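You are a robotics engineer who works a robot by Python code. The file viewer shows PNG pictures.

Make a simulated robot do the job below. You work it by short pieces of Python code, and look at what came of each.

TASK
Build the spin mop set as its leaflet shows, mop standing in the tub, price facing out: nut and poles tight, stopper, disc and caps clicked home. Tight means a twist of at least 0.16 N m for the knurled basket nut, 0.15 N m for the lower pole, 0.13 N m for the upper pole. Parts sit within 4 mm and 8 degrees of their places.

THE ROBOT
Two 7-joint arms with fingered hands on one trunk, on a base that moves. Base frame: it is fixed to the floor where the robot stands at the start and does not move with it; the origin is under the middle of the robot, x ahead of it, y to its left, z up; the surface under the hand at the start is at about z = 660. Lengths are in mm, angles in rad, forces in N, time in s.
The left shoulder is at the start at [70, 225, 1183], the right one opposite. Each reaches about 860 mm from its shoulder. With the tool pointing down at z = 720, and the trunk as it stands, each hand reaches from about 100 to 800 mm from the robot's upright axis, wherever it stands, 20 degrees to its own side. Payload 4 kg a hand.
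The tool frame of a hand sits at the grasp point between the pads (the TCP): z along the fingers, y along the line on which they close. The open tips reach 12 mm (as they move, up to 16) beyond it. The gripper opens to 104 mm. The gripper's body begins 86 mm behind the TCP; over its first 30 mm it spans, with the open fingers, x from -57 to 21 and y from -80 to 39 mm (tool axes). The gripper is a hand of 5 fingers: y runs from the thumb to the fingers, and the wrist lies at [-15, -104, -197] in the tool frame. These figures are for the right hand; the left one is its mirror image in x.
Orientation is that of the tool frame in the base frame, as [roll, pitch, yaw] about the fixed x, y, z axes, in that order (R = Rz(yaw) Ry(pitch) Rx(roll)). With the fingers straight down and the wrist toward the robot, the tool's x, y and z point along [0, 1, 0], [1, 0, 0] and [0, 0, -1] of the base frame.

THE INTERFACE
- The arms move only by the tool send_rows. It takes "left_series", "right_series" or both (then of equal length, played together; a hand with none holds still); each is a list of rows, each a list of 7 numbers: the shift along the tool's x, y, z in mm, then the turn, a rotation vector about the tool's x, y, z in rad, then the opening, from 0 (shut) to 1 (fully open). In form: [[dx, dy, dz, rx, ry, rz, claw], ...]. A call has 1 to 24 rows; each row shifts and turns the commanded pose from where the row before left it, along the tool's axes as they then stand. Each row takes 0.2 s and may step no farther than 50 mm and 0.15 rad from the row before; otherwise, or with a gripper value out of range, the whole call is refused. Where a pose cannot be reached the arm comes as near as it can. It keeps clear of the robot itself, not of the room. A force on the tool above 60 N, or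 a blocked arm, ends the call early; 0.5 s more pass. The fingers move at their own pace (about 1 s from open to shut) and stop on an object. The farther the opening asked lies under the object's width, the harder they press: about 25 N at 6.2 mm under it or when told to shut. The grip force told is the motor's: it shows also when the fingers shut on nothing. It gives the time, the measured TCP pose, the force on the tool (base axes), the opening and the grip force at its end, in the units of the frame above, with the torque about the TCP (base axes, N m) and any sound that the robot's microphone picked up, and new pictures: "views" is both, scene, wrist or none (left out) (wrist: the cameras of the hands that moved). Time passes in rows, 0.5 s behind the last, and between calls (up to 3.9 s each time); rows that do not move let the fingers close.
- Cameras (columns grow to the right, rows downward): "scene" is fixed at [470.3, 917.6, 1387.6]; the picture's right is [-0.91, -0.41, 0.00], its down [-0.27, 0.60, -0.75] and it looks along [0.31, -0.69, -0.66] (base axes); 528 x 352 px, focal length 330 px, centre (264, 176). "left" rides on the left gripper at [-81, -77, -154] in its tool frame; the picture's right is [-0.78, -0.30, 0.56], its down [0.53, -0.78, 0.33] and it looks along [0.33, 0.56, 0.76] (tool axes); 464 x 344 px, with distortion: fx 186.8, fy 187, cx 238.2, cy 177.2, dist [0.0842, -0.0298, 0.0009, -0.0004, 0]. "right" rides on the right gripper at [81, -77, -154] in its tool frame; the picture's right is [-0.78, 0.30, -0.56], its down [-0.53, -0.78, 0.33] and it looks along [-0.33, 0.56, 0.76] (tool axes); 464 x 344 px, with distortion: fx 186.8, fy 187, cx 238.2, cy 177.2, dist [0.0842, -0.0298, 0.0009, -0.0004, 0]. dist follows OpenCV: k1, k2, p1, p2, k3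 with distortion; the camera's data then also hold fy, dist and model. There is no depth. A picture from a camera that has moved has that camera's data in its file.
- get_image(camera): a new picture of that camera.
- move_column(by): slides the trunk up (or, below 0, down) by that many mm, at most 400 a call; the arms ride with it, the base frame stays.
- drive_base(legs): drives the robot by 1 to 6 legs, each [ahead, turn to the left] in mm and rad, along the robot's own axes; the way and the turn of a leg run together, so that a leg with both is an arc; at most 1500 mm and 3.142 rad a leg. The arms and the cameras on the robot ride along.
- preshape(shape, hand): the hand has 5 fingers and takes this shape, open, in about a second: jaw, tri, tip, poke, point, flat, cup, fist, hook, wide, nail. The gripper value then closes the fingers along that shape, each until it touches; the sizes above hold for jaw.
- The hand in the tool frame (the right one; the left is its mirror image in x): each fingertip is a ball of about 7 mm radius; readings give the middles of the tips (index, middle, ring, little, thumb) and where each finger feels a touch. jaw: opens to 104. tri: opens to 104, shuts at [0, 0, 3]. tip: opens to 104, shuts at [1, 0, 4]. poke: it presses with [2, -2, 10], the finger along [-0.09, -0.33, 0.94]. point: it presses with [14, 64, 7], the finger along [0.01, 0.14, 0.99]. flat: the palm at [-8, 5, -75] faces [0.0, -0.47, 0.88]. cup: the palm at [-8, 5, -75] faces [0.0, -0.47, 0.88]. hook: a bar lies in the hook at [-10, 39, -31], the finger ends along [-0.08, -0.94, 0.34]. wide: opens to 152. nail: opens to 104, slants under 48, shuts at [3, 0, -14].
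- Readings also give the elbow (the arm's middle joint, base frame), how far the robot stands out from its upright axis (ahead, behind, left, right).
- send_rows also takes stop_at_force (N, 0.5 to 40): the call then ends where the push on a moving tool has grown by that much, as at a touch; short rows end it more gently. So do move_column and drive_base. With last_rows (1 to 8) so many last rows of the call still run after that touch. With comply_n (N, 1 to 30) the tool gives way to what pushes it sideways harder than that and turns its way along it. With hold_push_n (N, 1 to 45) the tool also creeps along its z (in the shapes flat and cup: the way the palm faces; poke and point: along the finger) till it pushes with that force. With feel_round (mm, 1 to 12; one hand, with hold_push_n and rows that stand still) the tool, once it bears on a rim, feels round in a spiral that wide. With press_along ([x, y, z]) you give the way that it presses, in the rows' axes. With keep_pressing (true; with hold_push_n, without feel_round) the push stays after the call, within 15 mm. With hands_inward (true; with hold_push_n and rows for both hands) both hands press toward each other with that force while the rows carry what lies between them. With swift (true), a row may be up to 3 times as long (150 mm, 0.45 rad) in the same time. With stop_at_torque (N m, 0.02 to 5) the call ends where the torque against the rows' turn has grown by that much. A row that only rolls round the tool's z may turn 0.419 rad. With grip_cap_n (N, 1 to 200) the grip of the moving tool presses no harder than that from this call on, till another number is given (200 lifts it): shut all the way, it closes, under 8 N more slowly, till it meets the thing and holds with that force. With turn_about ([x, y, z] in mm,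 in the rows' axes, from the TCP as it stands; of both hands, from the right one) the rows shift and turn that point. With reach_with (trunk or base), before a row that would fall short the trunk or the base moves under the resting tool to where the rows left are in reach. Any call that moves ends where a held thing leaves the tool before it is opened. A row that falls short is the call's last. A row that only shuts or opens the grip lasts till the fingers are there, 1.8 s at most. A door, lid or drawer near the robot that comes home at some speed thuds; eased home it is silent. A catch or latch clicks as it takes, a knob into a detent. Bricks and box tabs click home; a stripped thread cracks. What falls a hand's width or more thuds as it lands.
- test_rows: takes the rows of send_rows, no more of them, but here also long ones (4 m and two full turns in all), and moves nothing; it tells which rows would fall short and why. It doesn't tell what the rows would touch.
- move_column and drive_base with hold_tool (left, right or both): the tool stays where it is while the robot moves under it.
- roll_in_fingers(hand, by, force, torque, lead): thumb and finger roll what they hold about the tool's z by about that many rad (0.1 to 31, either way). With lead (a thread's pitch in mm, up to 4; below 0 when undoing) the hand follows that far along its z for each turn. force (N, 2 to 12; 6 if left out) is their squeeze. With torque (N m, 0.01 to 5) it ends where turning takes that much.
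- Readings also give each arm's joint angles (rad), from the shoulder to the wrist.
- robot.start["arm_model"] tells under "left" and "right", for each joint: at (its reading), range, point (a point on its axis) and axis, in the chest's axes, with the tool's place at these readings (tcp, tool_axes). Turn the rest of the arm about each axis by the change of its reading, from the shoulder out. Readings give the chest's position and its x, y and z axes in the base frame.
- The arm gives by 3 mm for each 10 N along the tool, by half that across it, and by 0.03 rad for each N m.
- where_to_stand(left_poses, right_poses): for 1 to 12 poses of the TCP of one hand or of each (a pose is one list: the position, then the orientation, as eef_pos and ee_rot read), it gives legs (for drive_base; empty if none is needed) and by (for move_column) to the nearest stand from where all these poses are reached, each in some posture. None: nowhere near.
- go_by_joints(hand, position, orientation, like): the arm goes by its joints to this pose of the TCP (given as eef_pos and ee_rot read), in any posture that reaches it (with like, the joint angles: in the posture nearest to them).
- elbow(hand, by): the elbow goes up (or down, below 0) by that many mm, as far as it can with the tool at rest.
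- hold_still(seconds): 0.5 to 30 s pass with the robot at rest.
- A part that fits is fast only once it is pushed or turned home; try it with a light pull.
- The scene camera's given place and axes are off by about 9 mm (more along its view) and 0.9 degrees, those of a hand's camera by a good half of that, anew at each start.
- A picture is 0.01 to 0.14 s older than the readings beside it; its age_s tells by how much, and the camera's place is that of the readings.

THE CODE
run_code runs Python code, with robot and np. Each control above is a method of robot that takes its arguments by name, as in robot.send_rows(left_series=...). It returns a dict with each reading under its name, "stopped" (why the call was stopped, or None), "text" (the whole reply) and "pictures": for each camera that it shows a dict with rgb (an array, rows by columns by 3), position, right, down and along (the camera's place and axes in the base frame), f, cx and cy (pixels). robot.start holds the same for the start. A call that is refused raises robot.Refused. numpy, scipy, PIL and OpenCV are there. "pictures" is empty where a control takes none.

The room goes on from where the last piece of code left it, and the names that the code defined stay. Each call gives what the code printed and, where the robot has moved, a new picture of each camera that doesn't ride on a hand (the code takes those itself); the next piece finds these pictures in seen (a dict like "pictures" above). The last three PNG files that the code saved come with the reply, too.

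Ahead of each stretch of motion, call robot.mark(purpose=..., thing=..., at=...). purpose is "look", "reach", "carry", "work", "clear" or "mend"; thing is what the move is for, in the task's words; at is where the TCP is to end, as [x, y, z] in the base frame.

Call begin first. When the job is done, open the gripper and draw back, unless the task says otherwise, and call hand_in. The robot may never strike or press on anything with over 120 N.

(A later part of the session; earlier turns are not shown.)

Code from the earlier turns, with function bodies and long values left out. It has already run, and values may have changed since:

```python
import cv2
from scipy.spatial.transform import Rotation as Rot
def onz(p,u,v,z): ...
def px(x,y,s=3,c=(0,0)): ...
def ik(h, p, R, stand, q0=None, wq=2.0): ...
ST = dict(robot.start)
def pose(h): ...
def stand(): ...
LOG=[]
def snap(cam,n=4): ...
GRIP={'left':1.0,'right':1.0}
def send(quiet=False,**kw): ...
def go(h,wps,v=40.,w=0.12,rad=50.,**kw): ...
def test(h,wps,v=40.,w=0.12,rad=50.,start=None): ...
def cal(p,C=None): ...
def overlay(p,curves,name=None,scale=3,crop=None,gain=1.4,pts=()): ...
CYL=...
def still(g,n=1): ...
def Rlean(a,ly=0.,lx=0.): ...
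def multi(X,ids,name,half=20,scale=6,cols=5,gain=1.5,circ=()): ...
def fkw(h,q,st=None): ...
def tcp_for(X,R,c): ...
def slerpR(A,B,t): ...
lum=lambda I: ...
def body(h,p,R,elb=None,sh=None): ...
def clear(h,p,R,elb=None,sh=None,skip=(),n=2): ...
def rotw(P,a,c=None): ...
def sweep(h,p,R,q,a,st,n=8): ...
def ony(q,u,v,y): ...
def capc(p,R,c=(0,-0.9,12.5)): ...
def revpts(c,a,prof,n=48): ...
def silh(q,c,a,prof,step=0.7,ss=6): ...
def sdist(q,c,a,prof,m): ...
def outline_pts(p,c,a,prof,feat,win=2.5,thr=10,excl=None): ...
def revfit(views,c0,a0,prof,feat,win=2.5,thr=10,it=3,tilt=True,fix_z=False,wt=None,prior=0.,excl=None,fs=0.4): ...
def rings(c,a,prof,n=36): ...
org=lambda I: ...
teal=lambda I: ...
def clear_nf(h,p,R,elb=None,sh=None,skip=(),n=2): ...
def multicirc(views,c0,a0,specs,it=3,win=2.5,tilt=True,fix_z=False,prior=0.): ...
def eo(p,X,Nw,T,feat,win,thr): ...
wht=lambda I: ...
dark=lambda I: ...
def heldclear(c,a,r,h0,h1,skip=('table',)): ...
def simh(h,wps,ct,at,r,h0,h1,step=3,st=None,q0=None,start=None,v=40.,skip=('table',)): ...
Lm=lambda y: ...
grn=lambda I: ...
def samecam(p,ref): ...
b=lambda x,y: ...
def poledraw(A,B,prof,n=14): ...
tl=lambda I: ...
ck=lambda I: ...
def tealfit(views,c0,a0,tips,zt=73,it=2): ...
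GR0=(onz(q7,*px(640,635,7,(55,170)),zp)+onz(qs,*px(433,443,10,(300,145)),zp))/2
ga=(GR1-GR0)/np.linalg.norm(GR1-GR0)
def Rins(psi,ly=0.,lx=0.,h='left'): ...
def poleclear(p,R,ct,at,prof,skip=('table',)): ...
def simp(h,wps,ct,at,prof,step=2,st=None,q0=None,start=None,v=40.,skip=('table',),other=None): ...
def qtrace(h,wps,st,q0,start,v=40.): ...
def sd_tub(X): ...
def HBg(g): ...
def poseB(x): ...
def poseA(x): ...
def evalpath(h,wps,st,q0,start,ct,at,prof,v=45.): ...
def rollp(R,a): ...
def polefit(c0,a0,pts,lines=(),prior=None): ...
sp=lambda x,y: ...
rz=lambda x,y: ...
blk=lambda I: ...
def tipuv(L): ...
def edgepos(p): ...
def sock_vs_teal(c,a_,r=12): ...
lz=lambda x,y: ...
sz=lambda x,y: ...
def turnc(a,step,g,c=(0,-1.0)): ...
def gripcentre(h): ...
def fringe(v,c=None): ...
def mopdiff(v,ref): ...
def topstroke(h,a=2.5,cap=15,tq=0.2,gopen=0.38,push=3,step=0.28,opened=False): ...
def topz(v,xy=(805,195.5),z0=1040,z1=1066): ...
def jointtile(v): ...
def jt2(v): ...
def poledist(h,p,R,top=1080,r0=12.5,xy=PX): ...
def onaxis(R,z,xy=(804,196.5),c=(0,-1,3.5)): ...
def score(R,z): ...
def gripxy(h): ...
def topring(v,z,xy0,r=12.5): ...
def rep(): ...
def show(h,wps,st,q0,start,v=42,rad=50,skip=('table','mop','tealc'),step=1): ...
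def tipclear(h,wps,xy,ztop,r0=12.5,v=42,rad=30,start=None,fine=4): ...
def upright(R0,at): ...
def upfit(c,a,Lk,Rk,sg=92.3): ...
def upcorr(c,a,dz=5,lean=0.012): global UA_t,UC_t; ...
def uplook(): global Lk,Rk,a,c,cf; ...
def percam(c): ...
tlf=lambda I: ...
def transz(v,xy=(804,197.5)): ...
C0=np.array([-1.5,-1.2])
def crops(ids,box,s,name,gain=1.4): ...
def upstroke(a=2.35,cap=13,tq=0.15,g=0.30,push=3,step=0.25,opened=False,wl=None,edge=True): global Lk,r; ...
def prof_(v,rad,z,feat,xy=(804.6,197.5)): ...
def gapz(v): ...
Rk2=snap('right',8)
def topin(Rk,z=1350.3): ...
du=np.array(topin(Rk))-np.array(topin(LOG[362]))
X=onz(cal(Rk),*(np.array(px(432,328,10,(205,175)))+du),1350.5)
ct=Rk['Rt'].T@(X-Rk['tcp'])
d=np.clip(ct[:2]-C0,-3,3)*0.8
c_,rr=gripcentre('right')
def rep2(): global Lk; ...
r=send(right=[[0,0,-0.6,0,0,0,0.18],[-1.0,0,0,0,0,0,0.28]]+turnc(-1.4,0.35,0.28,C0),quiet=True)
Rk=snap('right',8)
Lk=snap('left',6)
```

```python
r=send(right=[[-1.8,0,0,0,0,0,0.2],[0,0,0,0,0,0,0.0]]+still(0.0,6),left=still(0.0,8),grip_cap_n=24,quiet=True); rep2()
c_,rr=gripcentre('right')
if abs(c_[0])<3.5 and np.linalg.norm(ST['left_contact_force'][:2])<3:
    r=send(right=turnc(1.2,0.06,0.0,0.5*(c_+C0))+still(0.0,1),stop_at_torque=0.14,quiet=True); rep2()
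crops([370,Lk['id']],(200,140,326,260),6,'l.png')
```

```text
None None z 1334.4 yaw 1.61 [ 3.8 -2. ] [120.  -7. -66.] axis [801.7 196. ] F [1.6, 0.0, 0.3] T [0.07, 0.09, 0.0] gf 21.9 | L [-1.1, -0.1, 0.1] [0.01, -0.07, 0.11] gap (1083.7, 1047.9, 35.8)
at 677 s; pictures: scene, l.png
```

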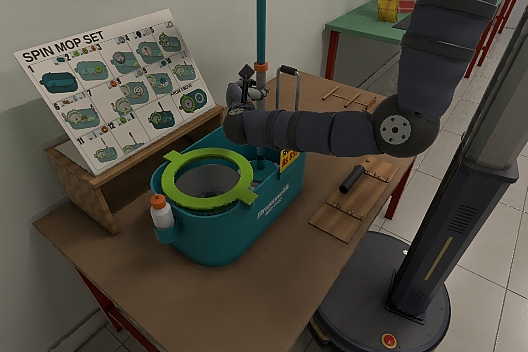

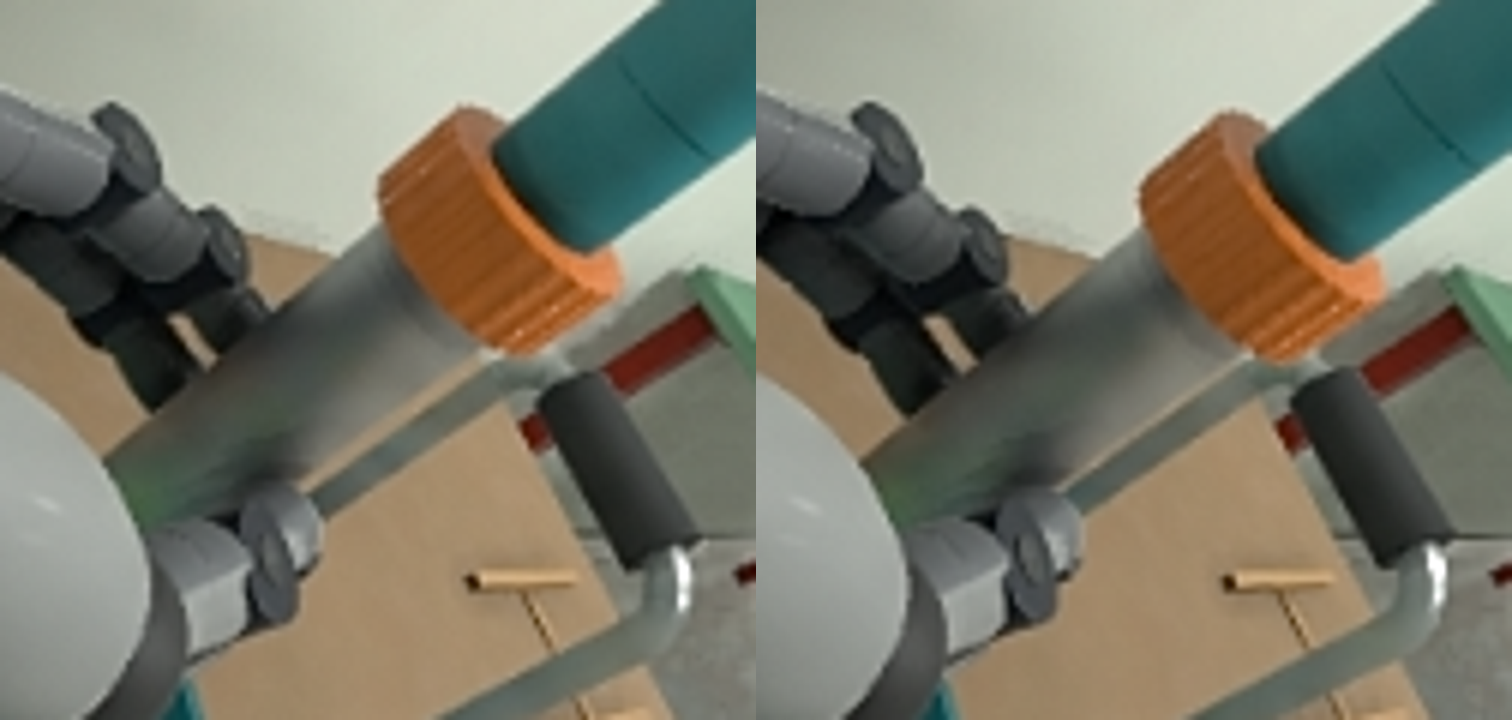

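```python
print(ST['right_fingertips'],ST['right_touch'],ST['right_mean force'],ST['left_mean force'],ST['left_fingertips'],ST['left_touch'],ST['left_grasp_force'])
Rk=snap('right',8)
overlay(Rk,rings(np.r_[(Rk['tcp']+Rk['Rt']@np.r_[C0,0])[:2],1349.3],[0,0,1.],[(8.7,0),(8.7,-30)]),'r.png',10,crop=(205,175,275,245))
```

```text
[[10.0, 9.9, 4.2], [-9.5, -4.3, 0.4], [-24.6, -4.0, -66.5], [-37.1, -5.9, -71.2], [-1.3, -14.5, 2.7]] [[7.9, 6.9, 4.7], [-4.7, -1.6, -1.4], None, None, [0.4, -9.6, 1.8]] [1.07, 0.64, 0.28] [-1.92, -1.47, 0.08] [[-9.3, 15.3, 3.4], [8.3, 16.1, 3.2], [24.8, -3.4, -64.6], [36.9, -5.4, -71.1], [-0.9, -17.8, 1.9]] [[-8.6, 10.9, 2.1], [9.1, 10.3, 3.5], None, None, [-0.8, -12.8, 1.3]] 23.8
at 677 s; pictures: r.png
```

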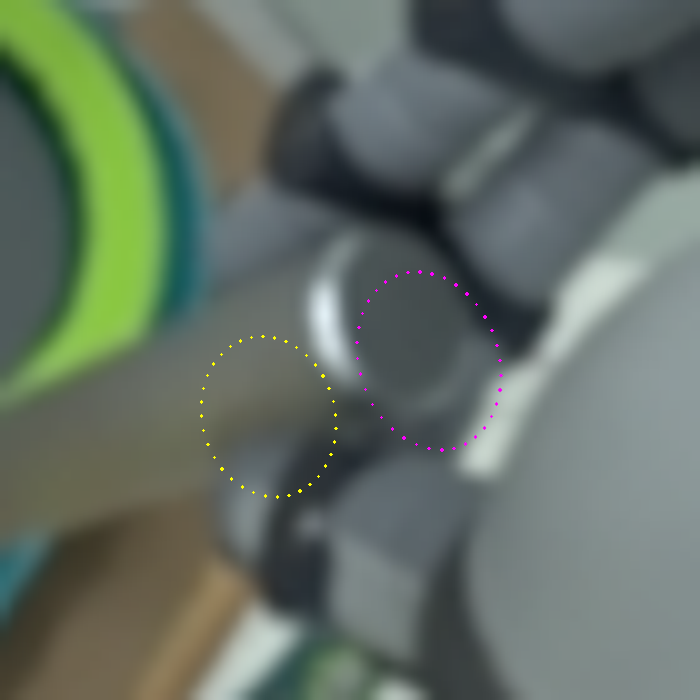

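```python
st=stand(); pr,Rr_=pose('right'); pl,Rl=pose('left'); _,_,ptsl=fkw('left',np.array(ST['left_joint angles']),st); othL=body('left',pl,Rl,ptsl[3],ptsl[1])
AXR=np.array([805.3,197.3])
def onR(psi,ly,z,c=(0,-1,3.5)): R=Rins(psi,ly,0,'right'); return (np.r_[AXR,z]-R@np.array(c,float),R)
CYL['pole']=(np.array([805,197.3,0.]),10,1350); GRIP['right']=0.36
for psiE,lyE,zE in ((1.6,-0.2,1185),(1.9,-0.2,1185),(1.9,-0.1,1190),(2.1,-0.2,1190)):
    wr=[(*onR(2.85,-1.3,1325),0.36),(*onR(2.4,-0.85,1280),0.36),(*onR(psiE,lyE,zE),0.34)]
    Q,e,cl,el=qtrace('right',wr,st,ST['right_joint angles'],None); print(psiE,lyE,zE,'e',round(e),cl,el,'q6',Q[:,5].min().round(2),Q[:,5].max().round(2),'q4max',Q[:,3].max().round(2),Q[-1],'dq',np.abs(np.diff(Q,axis=0)).max().round(2),tipclear('right',wr,AXR,1350,10))
    q=Q[-1]
    for dp in (0.3,0.6):
        P_,R_=onR(psiE-dp,lyE,zE); q,e,pts=ik('right',P_,R_,st,q); N,X,r_=body('right',P_,R_,pts[3],pts[1]); D=(np.linalg.norm(X[:,None]-othL[1][None],axis=2)-r_[:,None]-othL[2][None]).min()
        print('    ',dp,q,round(e),clear('right',P_,R_,pts[3],pts[1],n=2),round(D))
GRIP['right']=0.0
```

```text
1.6 -0.2 1185 e 0 (12, 'palm', 'pole') [ 518. -244. 1154.] q6 -1.25 -0.4 q4max 2.02 [ 0.27  0.48 -0.83  2.02  0.57 -0.4   1.42] dq 0.19 6.7
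     0.3 [-0.08  0.16 -0.62  2.12  0.09 -0.55  1.45] 0 [(28, 'fing', 'pole'), (140, 'palm', 'Ugrip')] 143
     0.6 [-0.37 -0.22 -0.55  2.12 -0.35 -0.47  1.41] 0 [(28, 'fing', 'pole'), (140, 'palm', 'Ugrip')] 148
1.9 -0.2 1185 e 0 (11, 'palm', 'pole') [ 603. -286. 1227.] q6 -1.25 -0.25 q4max 1.85 [ 0.68  0.63 -1.18  1.83  1.78 -0.25  0.51] dq 0.1 6.7
     0.3 [ 0.12  0.31 -0.62  2.02  0.8  -0.55  1.02] 0 [(29, 'fing', 'pole'), (141, 'palm', 'Ugrip')] 137
     0.6 [-0.18 -0.02 -0.48  2.12  0.31 -0.6   1.06] 0 [(28, 'fing', 'pole'), (140, 'palm', 'Ugrip')] 143
1.9 -0.1 1190 e 0 (12, 'palm', 'pole') [ 581. -271. 1199.] q6 -1.25 -0.32 q4max 1.84 [ 0.55  0.57 -1.03  1.8   1.96 -0.32  0.3 ] dq 0.12 6.7
     0.3 [ 0.06  0.26 -0.56  1.98  0.98 -0.5   0.84] 0 [(26, 'fing', 'pole'), (135, 'palm', 'Ugrip')] 135
     0.6 [-0.23 -0.08 -0.43  2.08  0.52 -0.52  0.86] 0 [(26, 'fing', 'pole'), (135, 'palm', 'Ugrip')] 141
2.1 -0.2 1190 e 0 (11, 'palm', 'pole') [ 614. -263. 1218.] q6 -1.25 -0.57 q4max 1.78 [ 0.68  0.54 -1.06  1.68  2.06 -0.57  0.2 ] dq 0.11 6.7
     0.3 [ 0.38  0.49 -0.82  1.91  1.26 -0.46  0.82] 0 [(29, 'fing', 'pole'), (146, 'palm', 'Ugrip')] 137
     0.6 [ 0.    0.19 -0.54  2.07  0.62 -0.61  1.04] 0 [(28, 'fing', 'pole'), (146, 'palm', 'Ugrip')] 143
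at 677 s; pictures: none, as the robot has not moved
```

```python
PS,LYR,ZR=1.68,-0.2,1183
robot.mark(purpose='reach',thing='upper pole',at=[float(v) for v in onR(PS,LYR,ZR)[0]])
r=send(right=[[0,0,0,0,0,0,0.2],[1.0,0,-1,0,0,0,0.42]],quiet=True); print(r['stopped'],r.get('heard'),ST['left_contact_force'])
wr=[(*onR(2.85,-1.25,1328,(0,-1,6)),0.42),(*onR(2.4,-0.8,1280,(0,-1,9)),0.42),(*onR(PS,LYR,ZR),0.36)]
show('right',wr,stand(),ST['right_joint angles'],None,v=35,rad=30,step=2); print(tipclear('right',wr,AXR,1350,10)); test('right',wr,v=35,rad=30)
```

```text
None None [0.5, -1.0, 0.6]
[ 806.  199. 1335.] e=0.0 [ 1.55  0.3  -1.26  1.69  1.75 -1.25 -0.25] [(23, 'fing', 'pole')]
[ 806.  198. 1334.] e=0.0 [ 1.54  0.31 -1.26  1.66  1.77 -1.24 -0.14] [(24, 'fing', 'pole')]
[ 807.  198. 1334.] e=0.0 [ 1.52  0.33 -1.26  1.64  1.81 -1.22  0.03] [(26, 'fing', 'pole')]
[ 808.  197. 1322.] e=0.0 [ 1.46  0.38 -1.26  1.66  1.82 -1.14  0.18] [(24, 'palm', 'pole')]
[ 809.  195. 1305.] e=0.0 [ 1.37  0.45 -1.26  1.7   1.81 -1.03  0.33] [(17, 'palm', 'pole')]
[ 810.  194. 1286.] e=0.0 [ 1.28  0.52 -1.27  1.76  1.78 -0.9   0.48] [(25, 'palm', 'pole')]
[ 810.  194. 1262.] e=0.0 [ 1.16  0.6  -1.28  1.85  1.67 -0.68  0.64] [(31, 'palm', 'pole')]
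[ 809.  194. 1236.] e=0.0 [ 1.01  0.66 -1.29  1.93  1.45 -0.46  0.87] [(34, 'fing', 'pole')]
[ 808.  194. 1211.] e=0.0 [ 0.73  0.64 -1.14  1.97  1.08 -0.37  1.15] [(32, 'fing', 'pole')]
[ 807.  194. 1187.] e=0.0 [ 0.42  0.56 -0.94  1.97  0.81 -0.34  1.29] [(29, 'fing', 'pole')]
[ 807.  194. 1184.] e=0.0 [ 0.38  0.54 -0.91  1.97  0.78 -0.33  1.3 ] [(29, 'fing', 'pole')]
7.7
every row is in reach
right fingertips at the last pose, as now bent (base frame): [[834.0, 202.0, 1193.0], [836.0, 198.0, 1176.0], [807.0, 134.0, 1172.0], [806.0, 125.0, 1162.0], [777.0, 194.0, 1184.0]]
at 679 s; pictures: scene
```

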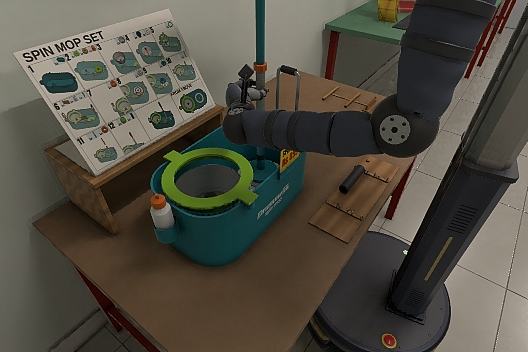

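```python
r=go('right',wr,v=35,rad=30,quiet=True); print(r['stopped'],r.get('heard'),'out of reach' in r['text'],pose('right')[0],ST['right_joint angles'],ST['left_contact_force'],ST['right_contact_force'])
Rk=snap('right',8); Lk=snap('left',8); S=snap('scene',6); print(Rk['id'],Lk['id'],S['id'])
tlf=lambda I:(I[...,1]+I[...,2])/2-I[...,0]
tf=revfit([Rk,Lk],[805,197.3,1062],[0,0,1],[(10,0),(10,150)],tlf,thr=12,win=3,prior=30); print(tf)
p,R=pose('right'); print(R.T@(tf[0]+tf[1]*(p[2]-tf[0][2]-0.7)-p))
overlay(Rk,rings(tf[0],tf[1],[(10,0),(10,100),(10,150),(8.7,220),(8.7,286),(16.7,0),(16.7,-14)]),'r.png',3,gain=1.3); overlay(Lk,[],'l.png',2,gain=1.3)
```

```text
None None False [ 806.6  193.8 1184.8] [0.405, 0.555, -0.949, 1.974, 0.702, -0.318, 1.403] [0.7, 0.0, 0.0] [0.1, 1.1, 0.2]
373 374 375
(array([ 803.6 ,  197.5 , 1062.16]), array([-0.  , -0.02,  1.  ]), [(64, 0.29, -0.2), (227, 0.24, 0.08)])
[-0.39 -3.24  1.72]
at 683 s; pictures: scene, r.png, l.png
```

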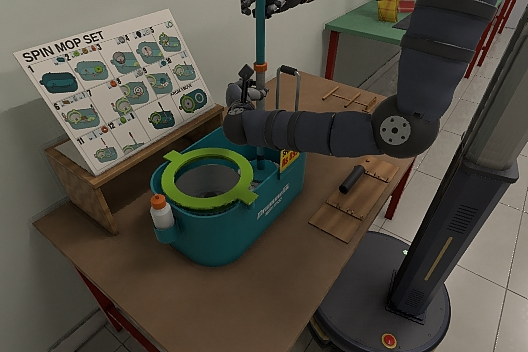

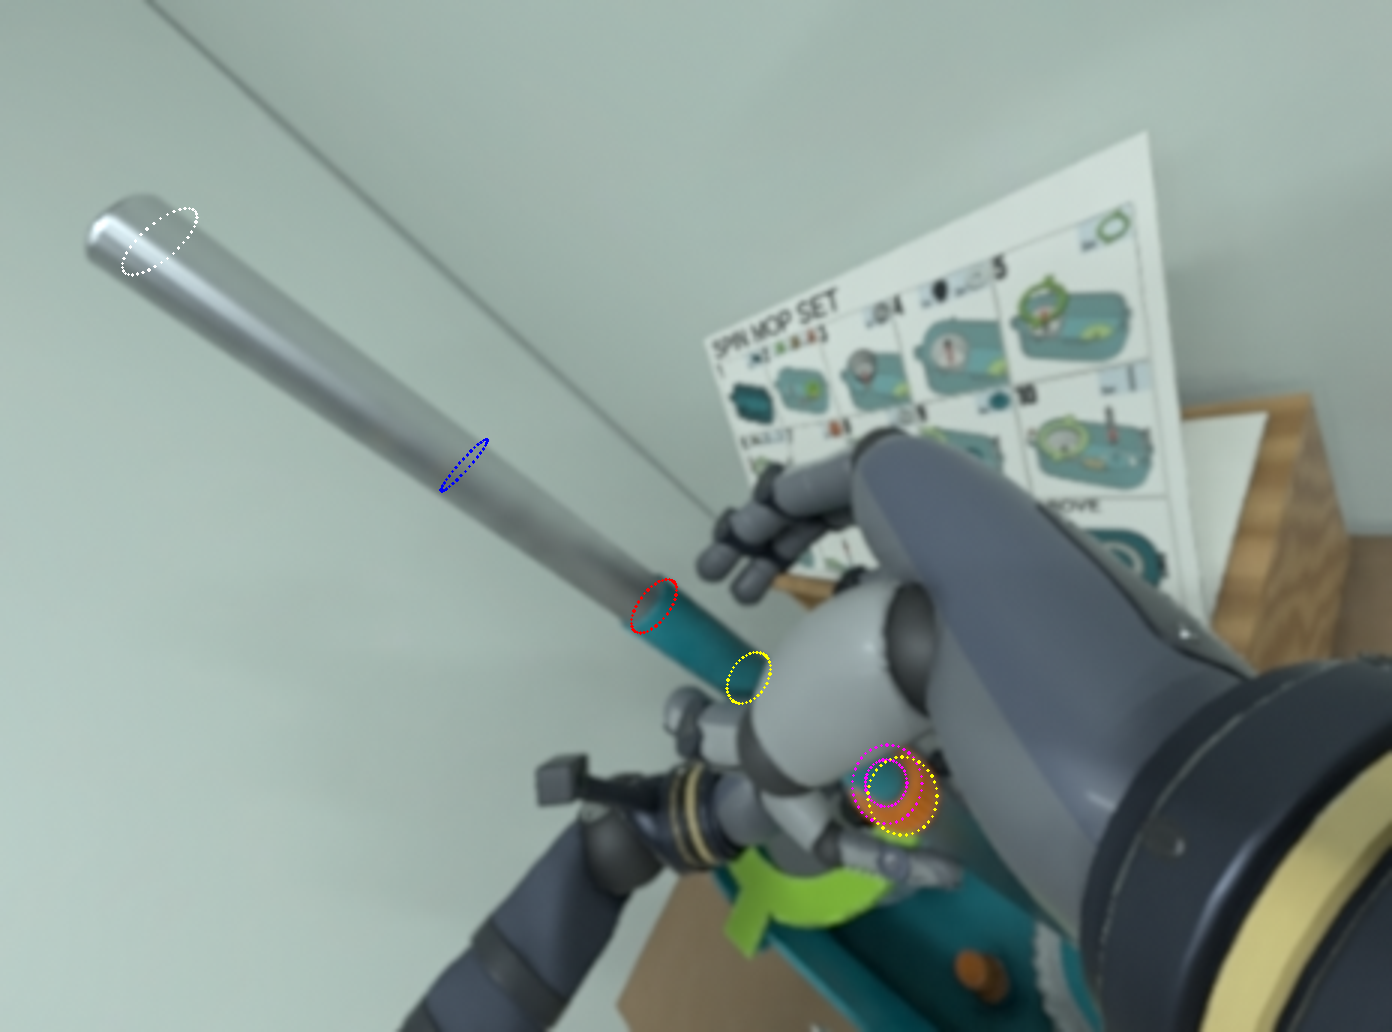

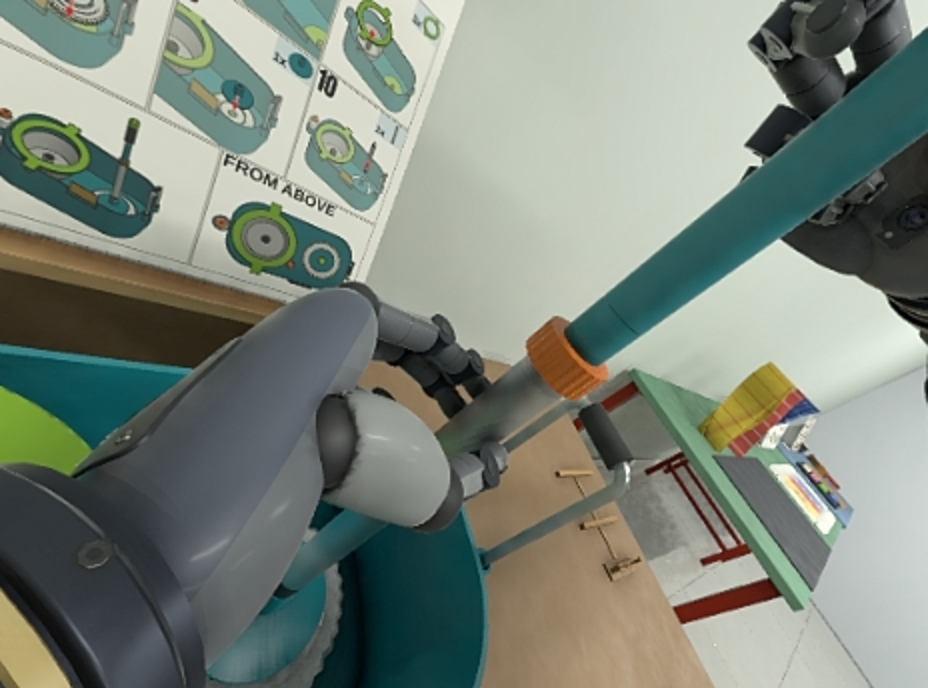

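```python
robot.mark(purpose='work',thing='upper pole',at=[804.,194.,1184.])
r=send(right=[[0,-2.3,-0.3,0,0,0,0.25],[0,0,0,0,0,0,0.0]]+still(0.0,6),grip_cap_n=24,quiet=True)
print(r['stopped'],r.get('heard'),'R',ST['right_mean force'],ST['right_wrist_torque'],ST['right_grasp_force'],ST['right_fingertips'],ST['right_touch'])
print('L',ST['left_mean force'],ST['left_wrist_torque'],ST['left_grasp_force'],ST['left_touch'])
```

```text
None None R [0.04, 0.26, 0.1] [0.0, -0.04, -0.05] 23.7 [[8.5, 14.2, 4.6], [-8.3, 14.1, 3.8], [-25.4, -5.4, -65.1], [-36.7, -4.0, -69.9], [-0.3, -14.7, 2.7]] [[8.6, 10.2, 4.1], [-9.4, 10.7, 5.7], None, None, [-0.1, -10.6, 2.8]]
L [0.29, -0.83, 0.01] [0.03, -0.01, -0.02] 24.0 [[-9.3, 11.9, 1.3], [9.2, 11.5, 2.7], None, None, [-1.1, -12.0, 1.7]]
at 685 s; pictures: scene
```

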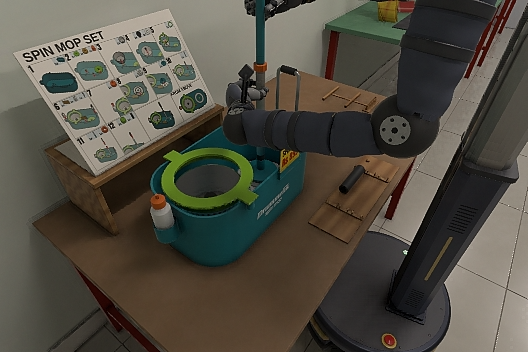

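```python
def sideturn(a,step,c=(0,-0.2,3.7)):
    p,R=pose('right'); n=int(np.ceil(abs(a)/step)); w=R.T@[0,0,-a/n]; c=np.array(c); s=c-Rot.from_rotvec(w).as_matrix()@c
    return [[*map(float,s),*map(float,w),0.0]]*n
def rep3():
    global Lk
    p,R=pose('right'); Lk=snap('left',6)
    print(r['stopped'],r.get('heard'),'psi %.2f'%np.arctan2(R[1,2],R[0,2]),'F',ST['right_contact_force'],'T',ST['right_wrist_torque'],'gf',ST['right_grasp_force'],ST['right_touch'],ST['right_joint angles']); print('  L',ST['left_contact_force'],ST['left_wrist_torque'],ST['left_touch'],'gap',gapz(Lk))
prev=Lk
r=send(right=sideturn(0.56,0.04)+still(0.0,1),stop_at_torque=0.18,quiet=True); rep3()
crops([prev['id'],Lk['id']],(200,140,326,260),6,'l.png')
```

```text
stopped in row 7 (right hand): the torque grew by the amount asked; the commanded pose is now the measured one None psi 1.46 F [-0.7, -0.5, 1.1] T [-0.05, 0.01, 0.12] gf 23.9 [[7.9, 10.9, 3.7], [-10.1, 10.9, 5.9], None, None, [-1.0, -9.7, 3.4]] [0.091, 0.337, -0.707, 2.082, 0.314, -0.497, 1.463]
  L [-0.7, 1.2, 0.9] [-0.01, -0.02, -0.08] [[-8.3, 12.0, 1.9], [9.2, 12.3, 3.2], None, None, [-0.4, -11.1, 1.8]] gap (1083.2, 1047.6, 35.6)
at 688 s; pictures: scene, l.png
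```

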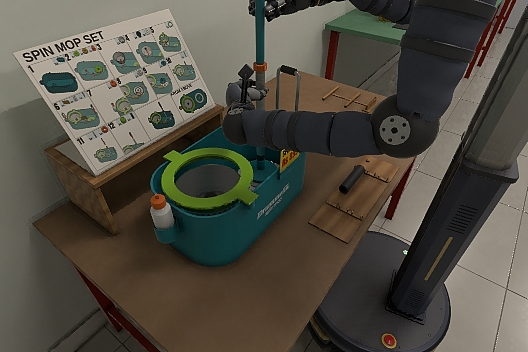

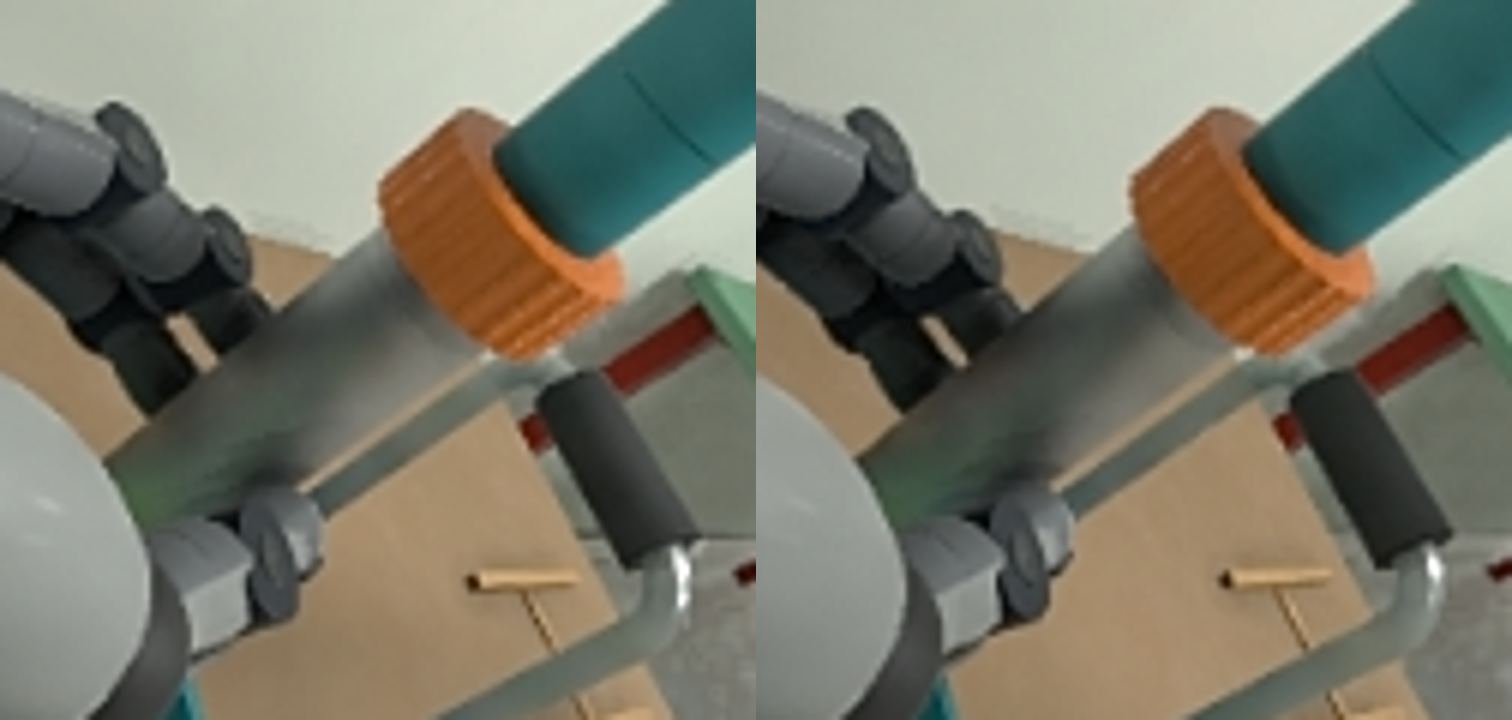

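```python
prev=Lk
r=send(right=sideturn(0.3,0.03)+still(0.0,1),stop_at_torque=0.08,quiet=True); rep3()
```

```text
stopped in row 4 (right hand): the torque grew by the amount asked; the commanded pose is now the measured one None psi 1.36 F [0.5, -1.4, -0.3] T [-0.03, 0.05, 0.2] gf 23.6 [[10.6, 11.6, 3.7], [-9.4, 11.7, 5.2], None, None, [0.2, -9.2, 2.6]] [-0.014, 0.23, -0.651, 2.11, 0.162, -0.545, 1.466]
  L [-0.9, 1.0, 0.1] [0.01, 0.01, -0.17] [[-8.1, 13.2, 3.1], [8.0, 13.4, 3.7], None, None, [-0.3, -10.3, 1.8]] gap (1083.3, 1047.8, 35.5)
at 690 s; pictures: scene
```

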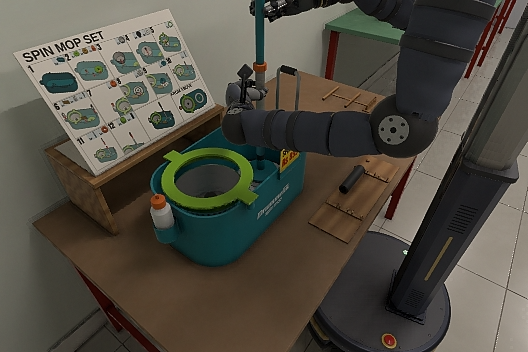

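```python
S=snap('scene',10); print(S['id'])
dk=lambda I:-lum(I)
for prof in ([(14,0),(14,125)],[(15,0),(15,125)],[(15,0),(15,120)],[(14,0),(14,120)]):
    g=revfit([LOG[324],LOG[316],S,LOG[230]],GR0,ga,prof,dk,win=3,thr=10,it=4); print(prof,g[0],g[1],g[0]+g[1]*prof[1][1],g[2])
GRP=[(14.5,0),(14.5,122)]
g=revfit([LOG[324],LOG[316],S,LOG[230]],GR0,ga,GRP,dk,win=3,thr=10,it=4)
multi(g[0]+g[1]*61,[324,316,S['id'],230],'m.png',half=70,scale=4,cols=2,gain=1.7,circ=rings(g[0],g[1],GRP+[(9,0),(9,122)]))
```

```text
378
[(14, 0), (14, 125)] [552.19 130.92 682.88] [-0.21 -0.98  0.01] [525.39   8.83 684.11] [(140, 0.06, 0.04), (21, 0.44, -0.44), (59, 0.34, 0.34), (78, 0.07, -0.02)]
[(15, 0), (15, 125)] [551.32 131.03 682.3 ] [-0.2  -0.98 -0.01] [526.25   8.57 681.38] [(145, 0.07, 0.01), (43, 0.62, 0.02), (64, 0.26, 0.25), (78, 0.08, 0.05)]
[(15, 0), (15, 120)] [550.99 130.74 682.64] [-0.21 -0.98  0.01] [525.37  13.51 683.79] [(125, 0.06, 0.05), (22, 0.37, -0.37), (61, 0.3, 0.28), (67, 0.08, -0.04)]
[(14, 0), (14, 120)] [552.06 130.82 682.95] [-0.22 -0.98  0.02] [525.69  13.78 685.04] [(119, 0.05, 0.03), (21, 0.47, -0.47), (58, 0.53, 0.53), (68, 0.17, -0.09)]
at 690 s; pictures: m.png
```

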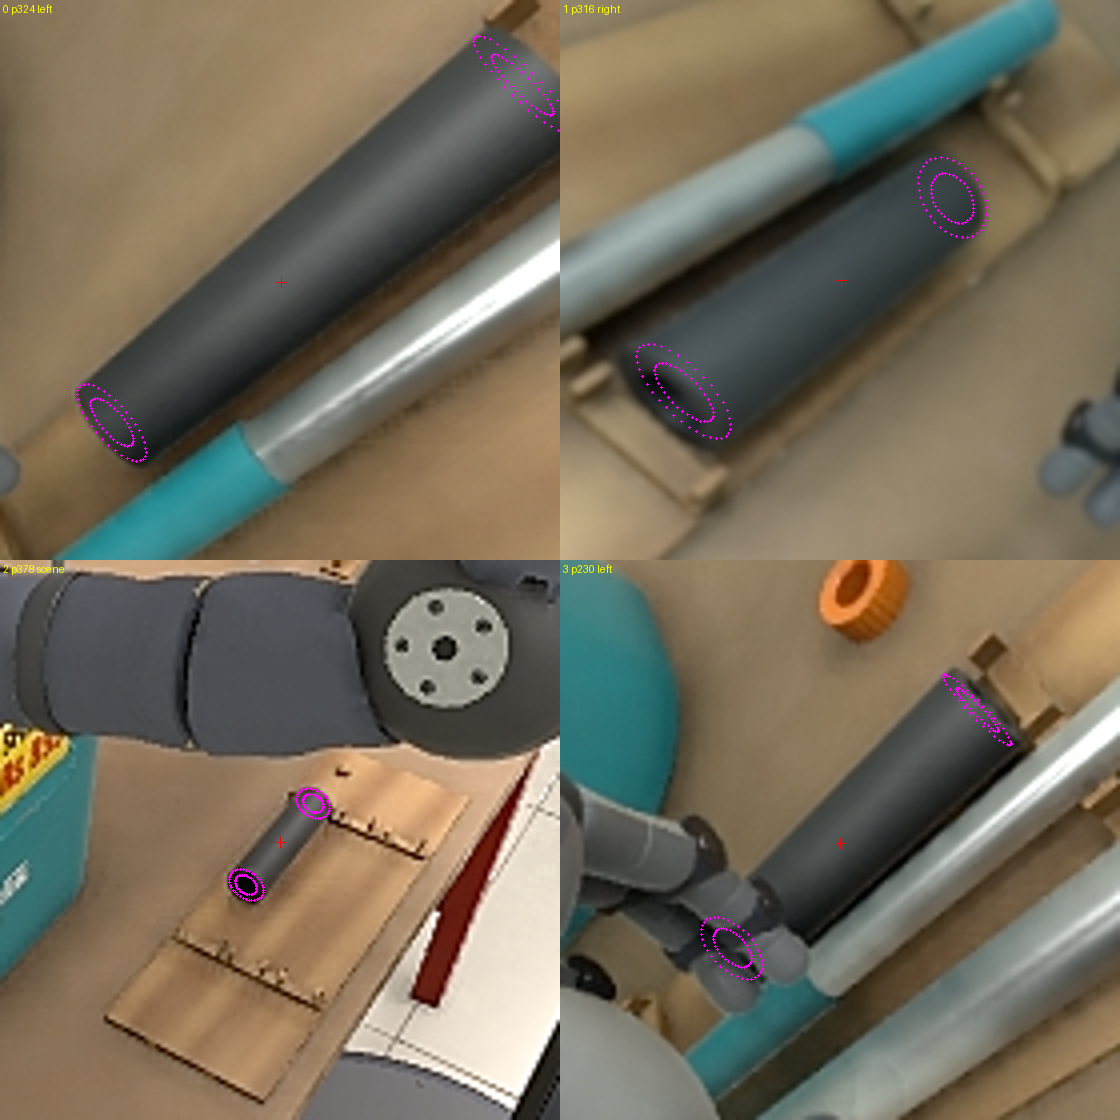

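```python
for prof in ([(15,0),(15,130)],[(15.5,0),(15.5,130)],[(16,0),(16,130)]):
    g=revfit([LOG[324],LOG[316],S,LOG[230]],[551,131,681.5],[-0.2,-0.98,0],prof,dk,win=3,thr=10,it=4); print(prof,g[0],g[1],g[0]+g[1]*prof[1][1],g[2])
GRP=[(15.3,0),(15.3,130)]; g=revfit([LOG[324],LOG[316],S,LOG[230]],[551,131,681.5],[-0.2,-0.98,0],GRP,dk,win=3,thr=10,it=4); GR0,ga=g[0],g[1]
SG=30; YG=np.arctan2(ga[1],ga[0])+np.pi/2; RK=Rlean(YG,0.2,0.0); pK=tcp_for(GR0+SG*ga,RK,[0,-0.3,3.5]); GC_t=RK.T@(GR0-pK); GA_t=RK.T@ga; LA_t=GA_t
st=stand(); pr,Rr_=pose('right'); _,_,ptsr=fkw('right',np.array(ST['right_joint angles']),st); oth=body('right',pr,Rr_,ptsr[3],ptsr[1]); pl,Rl=pose('left')
CYL['pole']=(np.array([804.5,197.3,0.]),12.5,1352)
GRIP['left']=0.42
wl=[([812,245,1003],Rins(-1.8,0.35,0.03),0.42),([725,285,1000],Rins(-1.8,1.0,0.15),0.42),([606,235,962],rollp(RK,0.2),0.42),(pK+[15,40,150],rollp(RK,0.1),0.42),(pK+[0,0,45],RK,0.42)]
qK=show('left',wl+[(pK,RK)],st,ST['left_joint angles'],None,step=3); print(tipclear('left',wl,(804.5,197.3),1352,12.5)); GRIP['left']=0
for psi,ly in ((-1.8,0.2),(-2.1,0.2),(-2.1,0.4),(-1.5,0.2)):
    RI=Rins(psi,ly) ; RI=upright(RI,np.array([-np.cos(ly),0,-np.sin(ly)])); 
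    RKk=Rlean(YG,ly,0.0); pKk=tcp_for(GR0+SG*ga,RKk,[0,-0.3,3.5]); ct=RKk.T@(GR0-pKk); at=RKk.T@ga
    pI=np.array([804.5,197.3,1364])-RI@ct
    wI=[(pKk+[0,0,70],RKk,0),([578,195,900],rollp(RKk,0.1),0),([640,262,1010],slerpR(rollp(RKk,0.2),RI,0.3),0),([730,290,1140],slerpR(rollp(RKk,0.2),RI,0.7),0),([790,262,1370],RI,0),(pI+[0,12,14],RI,0),(pI,RI,0)]
    o=evalpath('left',wI,st,qK,(pKk,RKk),ct,at,[(15,0),(15,60),(15,130)]); print(psi,ly,o)
    q=o['end']; 
    for z in (1300,1212): q,e,pts=ik('left',pI-[0,0,1364-z],RI,st,q); N,X,r_=body('left',pI-[0,0,1364-z],RI,pts[3],pts[1]); print('     ',z,q,round(e),round((np.linalg.norm(X[:,None]-oth[1][None],axis=2)-r_[:,None]-oth[2][None]).min()))
```

```text
[(15, 0), (15, 130)] [551.19 131.19 682.45] [-0.2  -0.98 -0.  ] [524.76   3.91 682.05] [(136, 0.05, 0.02), (26, 0.48, -0.44), (65, 0.25, 0.2), (69, 0.05, 0.02)]
[(15.5, 0), (15.5, 130)] [550.84 131.07 682.15] [-0.2  -0.98 -0.  ] [524.43   3.78 681.66] [(137, 0.07, 0.02), (26, 0.51, -0.48), (66, 0.24, 0.04), (70, 0.16, 0.01)]
[(16, 0), (16, 130)] [549.99 130.87 682.38] [-0.19 -0.98 -0.02] [524.94   3.33 679.98] [(139, 0.16, -0.01), (31, 0.38, -0.33), (66, 0.32, -0.18), (69, 0.24, 0.22)]
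[804. 201. 998.] e=0.0 [ 0.    0.34 -0.2   1.35  1.89 -1.   -0.33] [(25, 'fing', 'pole')]
[ 795.  253. 1002.] e=0.0 [-0.04  0.53 -0.22  1.56  1.71 -0.94 -0.18] [(55, 'fing', 'pole')]
[ 748.  275. 1001.] e=0.0 [-0.16  0.69 -0.25  1.89  1.28 -0.88  0.13] [(54, 'fing', 'pole')]
[696. 273. 991.] e=0.0 [-0.27  0.67 -0.31  2.17  0.68 -1.05  0.42] [(59, 'fing', 'pole')]
[641. 250. 973.] e=0.0 [-0.35  0.49 -0.55  2.3  -0.   -1.33  0.53] [(70, 'fing', 'card')]
[587. 197. 911.] e=0.0 [-0.41  0.3  -0.84  2.07 -0.57 -1.31  0.67] [(46, 'fing', 'card')]
[557. 132. 810.] e=0.0 [-0.39  0.14 -0.96  1.58 -0.87 -1.06  1.02] [(59, 'fing', 'tub')]
[545. 101. 697.] e=0.0 [-0.21 -0.06 -1.06  0.87 -1.19 -0.87  1.6 ] [(93, 'fing', 'tub')]
[545. 101. 686.] e=0.0 [-0.18 -0.09 -1.07  0.78 -1.21 -0.86  1.66] [(94, 'fing', 'tub')]
7.8
-1.8 0.2 {'q6': -0.62, 'q4': 2.39, 'dq': 0.33, 'e': 0, 'cl': (29, 'fing', 'pole'), 'pole': (-3, 'pole'), 'end': array([ 0.52,  0.96, -0.35,  2.21,  1.72, -0.71,  1.05]), 'elb': array([ 552.,  610., 1277.])}
      1300 [ 0.34  0.92 -0.35  2.18  1.74 -0.66  0.84] 0 107
      1212 [ 0.15  0.82 -0.35  2.06  1.8  -0.65  0.51] 0 58
-2.1 0.2 {'q6': -0.86, 'q4': 2.36, 'dq': 0.34, 'e': 0, 'cl': (29, 'fing', 'pole'), 'pole': (-3, 'pole'), 'end': array([ 0.62,  0.75, -0.32,  1.96,  1.99, -1.09,  0.72]), 'elb': array([ 597.,  562., 1248.])}
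      1300 [ 0.47  0.72 -0.32  1.93  1.98 -1.07  0.55] 0 99
      1212 [ 0.32  0.67 -0.34  1.82  1.97 -1.08  0.31] 0 45
-2.1 0.4 {'q6': -1.02, 'q4': 2.42, 'dq': 0.35, 'e': 0, 'cl': (36, 'fing', 'pole'), 'pole': (-3, 'pole'), 'end': array([ 0.67,  0.54, -0.14,  1.99,  1.71, -1.42,  0.82]), 'elb': array([ 629.,  508., 1225.])}
      1300 [ 0.5   0.53 -0.14  1.98  1.67 -1.38  0.66] 0 110
      1212 [ 0.32  0.5  -0.15  1.9   1.64 -1.33  0.42] 0 49
-1.5 0.2 {'q6': -0.15, 'q4': 2.45, 'dq': 0.34, 'e': 0, 'cl': (29, 'fing', 'pole'), 'pole': (-3, 'pole'), 'end': array([ 0.41,  0.97, -0.3 ,  2.45,  1.02, -0.7 ,  1.71]), 'elb': array([ 532.,  613., 1269.])}
      1300 [ 0.21  0.97 -0.34  2.4   0.93 -0.53  1.6 ] 0 114
      1212 [ 0.07  0.96 -0.48  2.27  0.87 -0.28  1.45] 0 64
at 690 s; pictures: none, as the robot has not moved
```

```python
robot.mark(purpose='clear',thing='lower pole',at=[812.,245.,1003.])
r=send(left=still(0.2)+still(0.42),right=still(0.0,2),grip_cap_n=12,quiet=True); print(r['stopped'],r.get('heard'),ST['right_contact_force'],ST['right_wrist_torque'],ST['right_grasp_force'],ST['left_finger_gap'])
robot.mark(purpose='reach',thing='black grip tube',at=[float(v) for v in pK])
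r=go('left',wl,v=42,rad=35,quiet=True); print(r['stopped'],r.get('heard'),'out of reach' in r['text'],pose('left')[0],ST['left_joint angles'],'R',ST['right_contact_force'],stand())
Lk=snap('left',8); S=snap('scene',8); print(Lk['id'],S['id'])
g=revfit([Lk,LOG[324],S],GR0,ga,GRP,dk,win=3,thr=10,it=4); print(g)
overlay(Lk,rings(g[0],g[1],GRP+[(15.3,30)]),'l.png',3,gain=1.4)
```

```text
None None [-0.6, -0.3, 0.9] [0.0, 0.01, 0.0] 11.8 42.6
None None False [546.1 101.5 730.2] [-0.26, 0.003, -1.061, 1.094, -1.101, -0.942, 1.438] R [-0.6, -0.1, -0.8] (359.8, 122.5, np.float64(-0.01860157495023858), 1436.8)
379 380
(array([551.05, 130.88, 682.19]), array([-0.22, -0.98,  0.02]), [(194, 0.23, 0.22), (139, 0.1, -0.06), (55, 0.31, 0.22)])
at 697 s; pictures: scene, l.png
```

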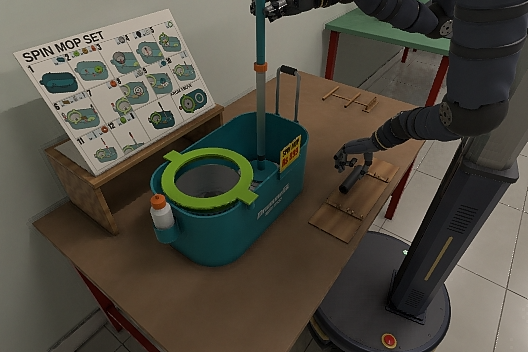

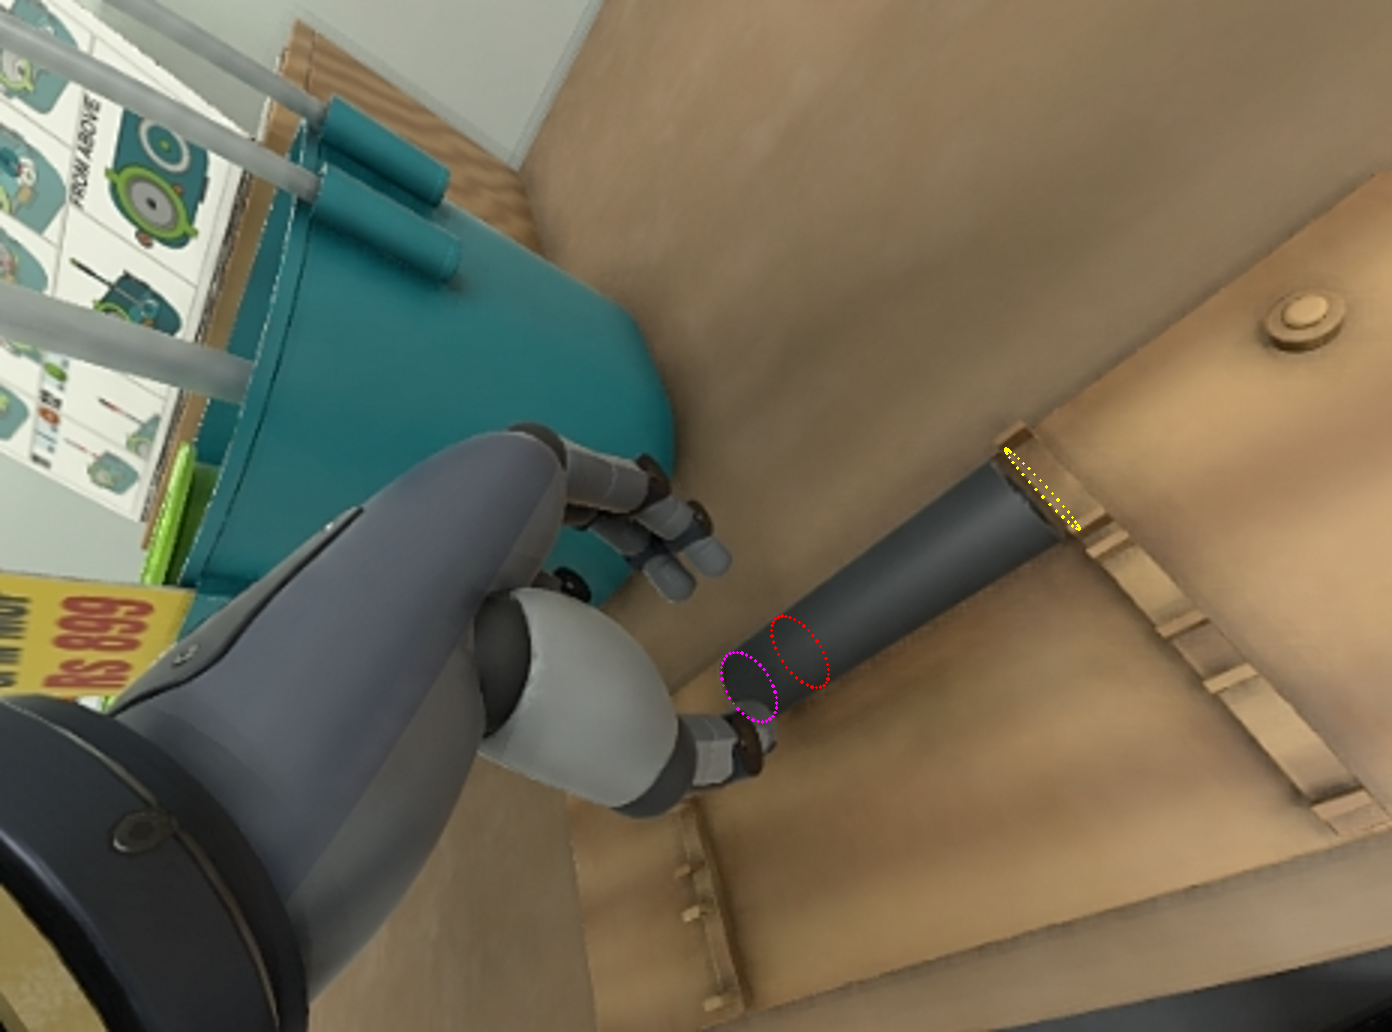

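```python
GR0=np.array([551.0,131.0,682.0]); GRP=[(15.4,0),(15.4,125)]
pK=tcp_for(GR0+SG*ga,RK,[0,-0.3,3.5]); GC_t=RK.T@(GR0-pK); GA_t=RK.T@ga
r=go('left',[(pK,RK,0.42)],v=18,stop_at_force=4,quiet=True); print(r['stopped'],pose('left')[0],ST['left_contact_force'])
if not r['stopped']:
    r=send(left=still(0.0,4),grip_cap_n=15,quiet=True); print(ST['left_fingertips'],ST['left_touch'],ST['left_grasp_force'],ST['left_contact_force'])
    robot.mark(purpose='carry',thing='black grip tube',at=[806.,200.,1243.])
    r=go('left',[(pK+[0,3,30],RK,0),(pK+[3,12,80],RK,0)],v=30,quiet=True); print(r['stopped'],r.get('heard'),ST['left_fingertips'],ST['left_grasp_force'],ST['left_contact_force'])
Lk=snap('left',8); S=snap('scene',8); print(Lk['id'],S['id']); p,R=pose('left')
cs=rings(p+R@GC_t,R@GA_t,GRP+[(15.4,70)],24)
overlay(Lk,cs,'l.png',4,crop=(170,100,420,290),gain=1.4); overlay(S,cs,'s.png',9,crop=(310,125,400,215),gain=1.5)
```

```text
None [545.5  99.8 685.2] [-1.2, 0.3, 1.0]
[[-8.6, 19.8, 4.0], [8.7, 19.9, 2.7], [25.7, -7.4, -60.5], [36.4, -6.6, -67.2], [0.0, -22.2, 3.2]] [[-9.2, 15.0, 2.4], [7.4, 15.0, 4.7], None, None, [0.2, -17.1, 4.2]] 14.9 [-0.3, 1.3, 0.2]
None None [[-8.6, 19.8, 4.0], [9.2, 19.4, 4.0], [25.6, -4.2, -66.4], [36.5, -5.8, -71.1], [0.0, -22.2, 3.2]] 14.7 [0.1, -0.4, -0.6]
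381 382
at 702 s; pictures: scene, l.png, s.png
```

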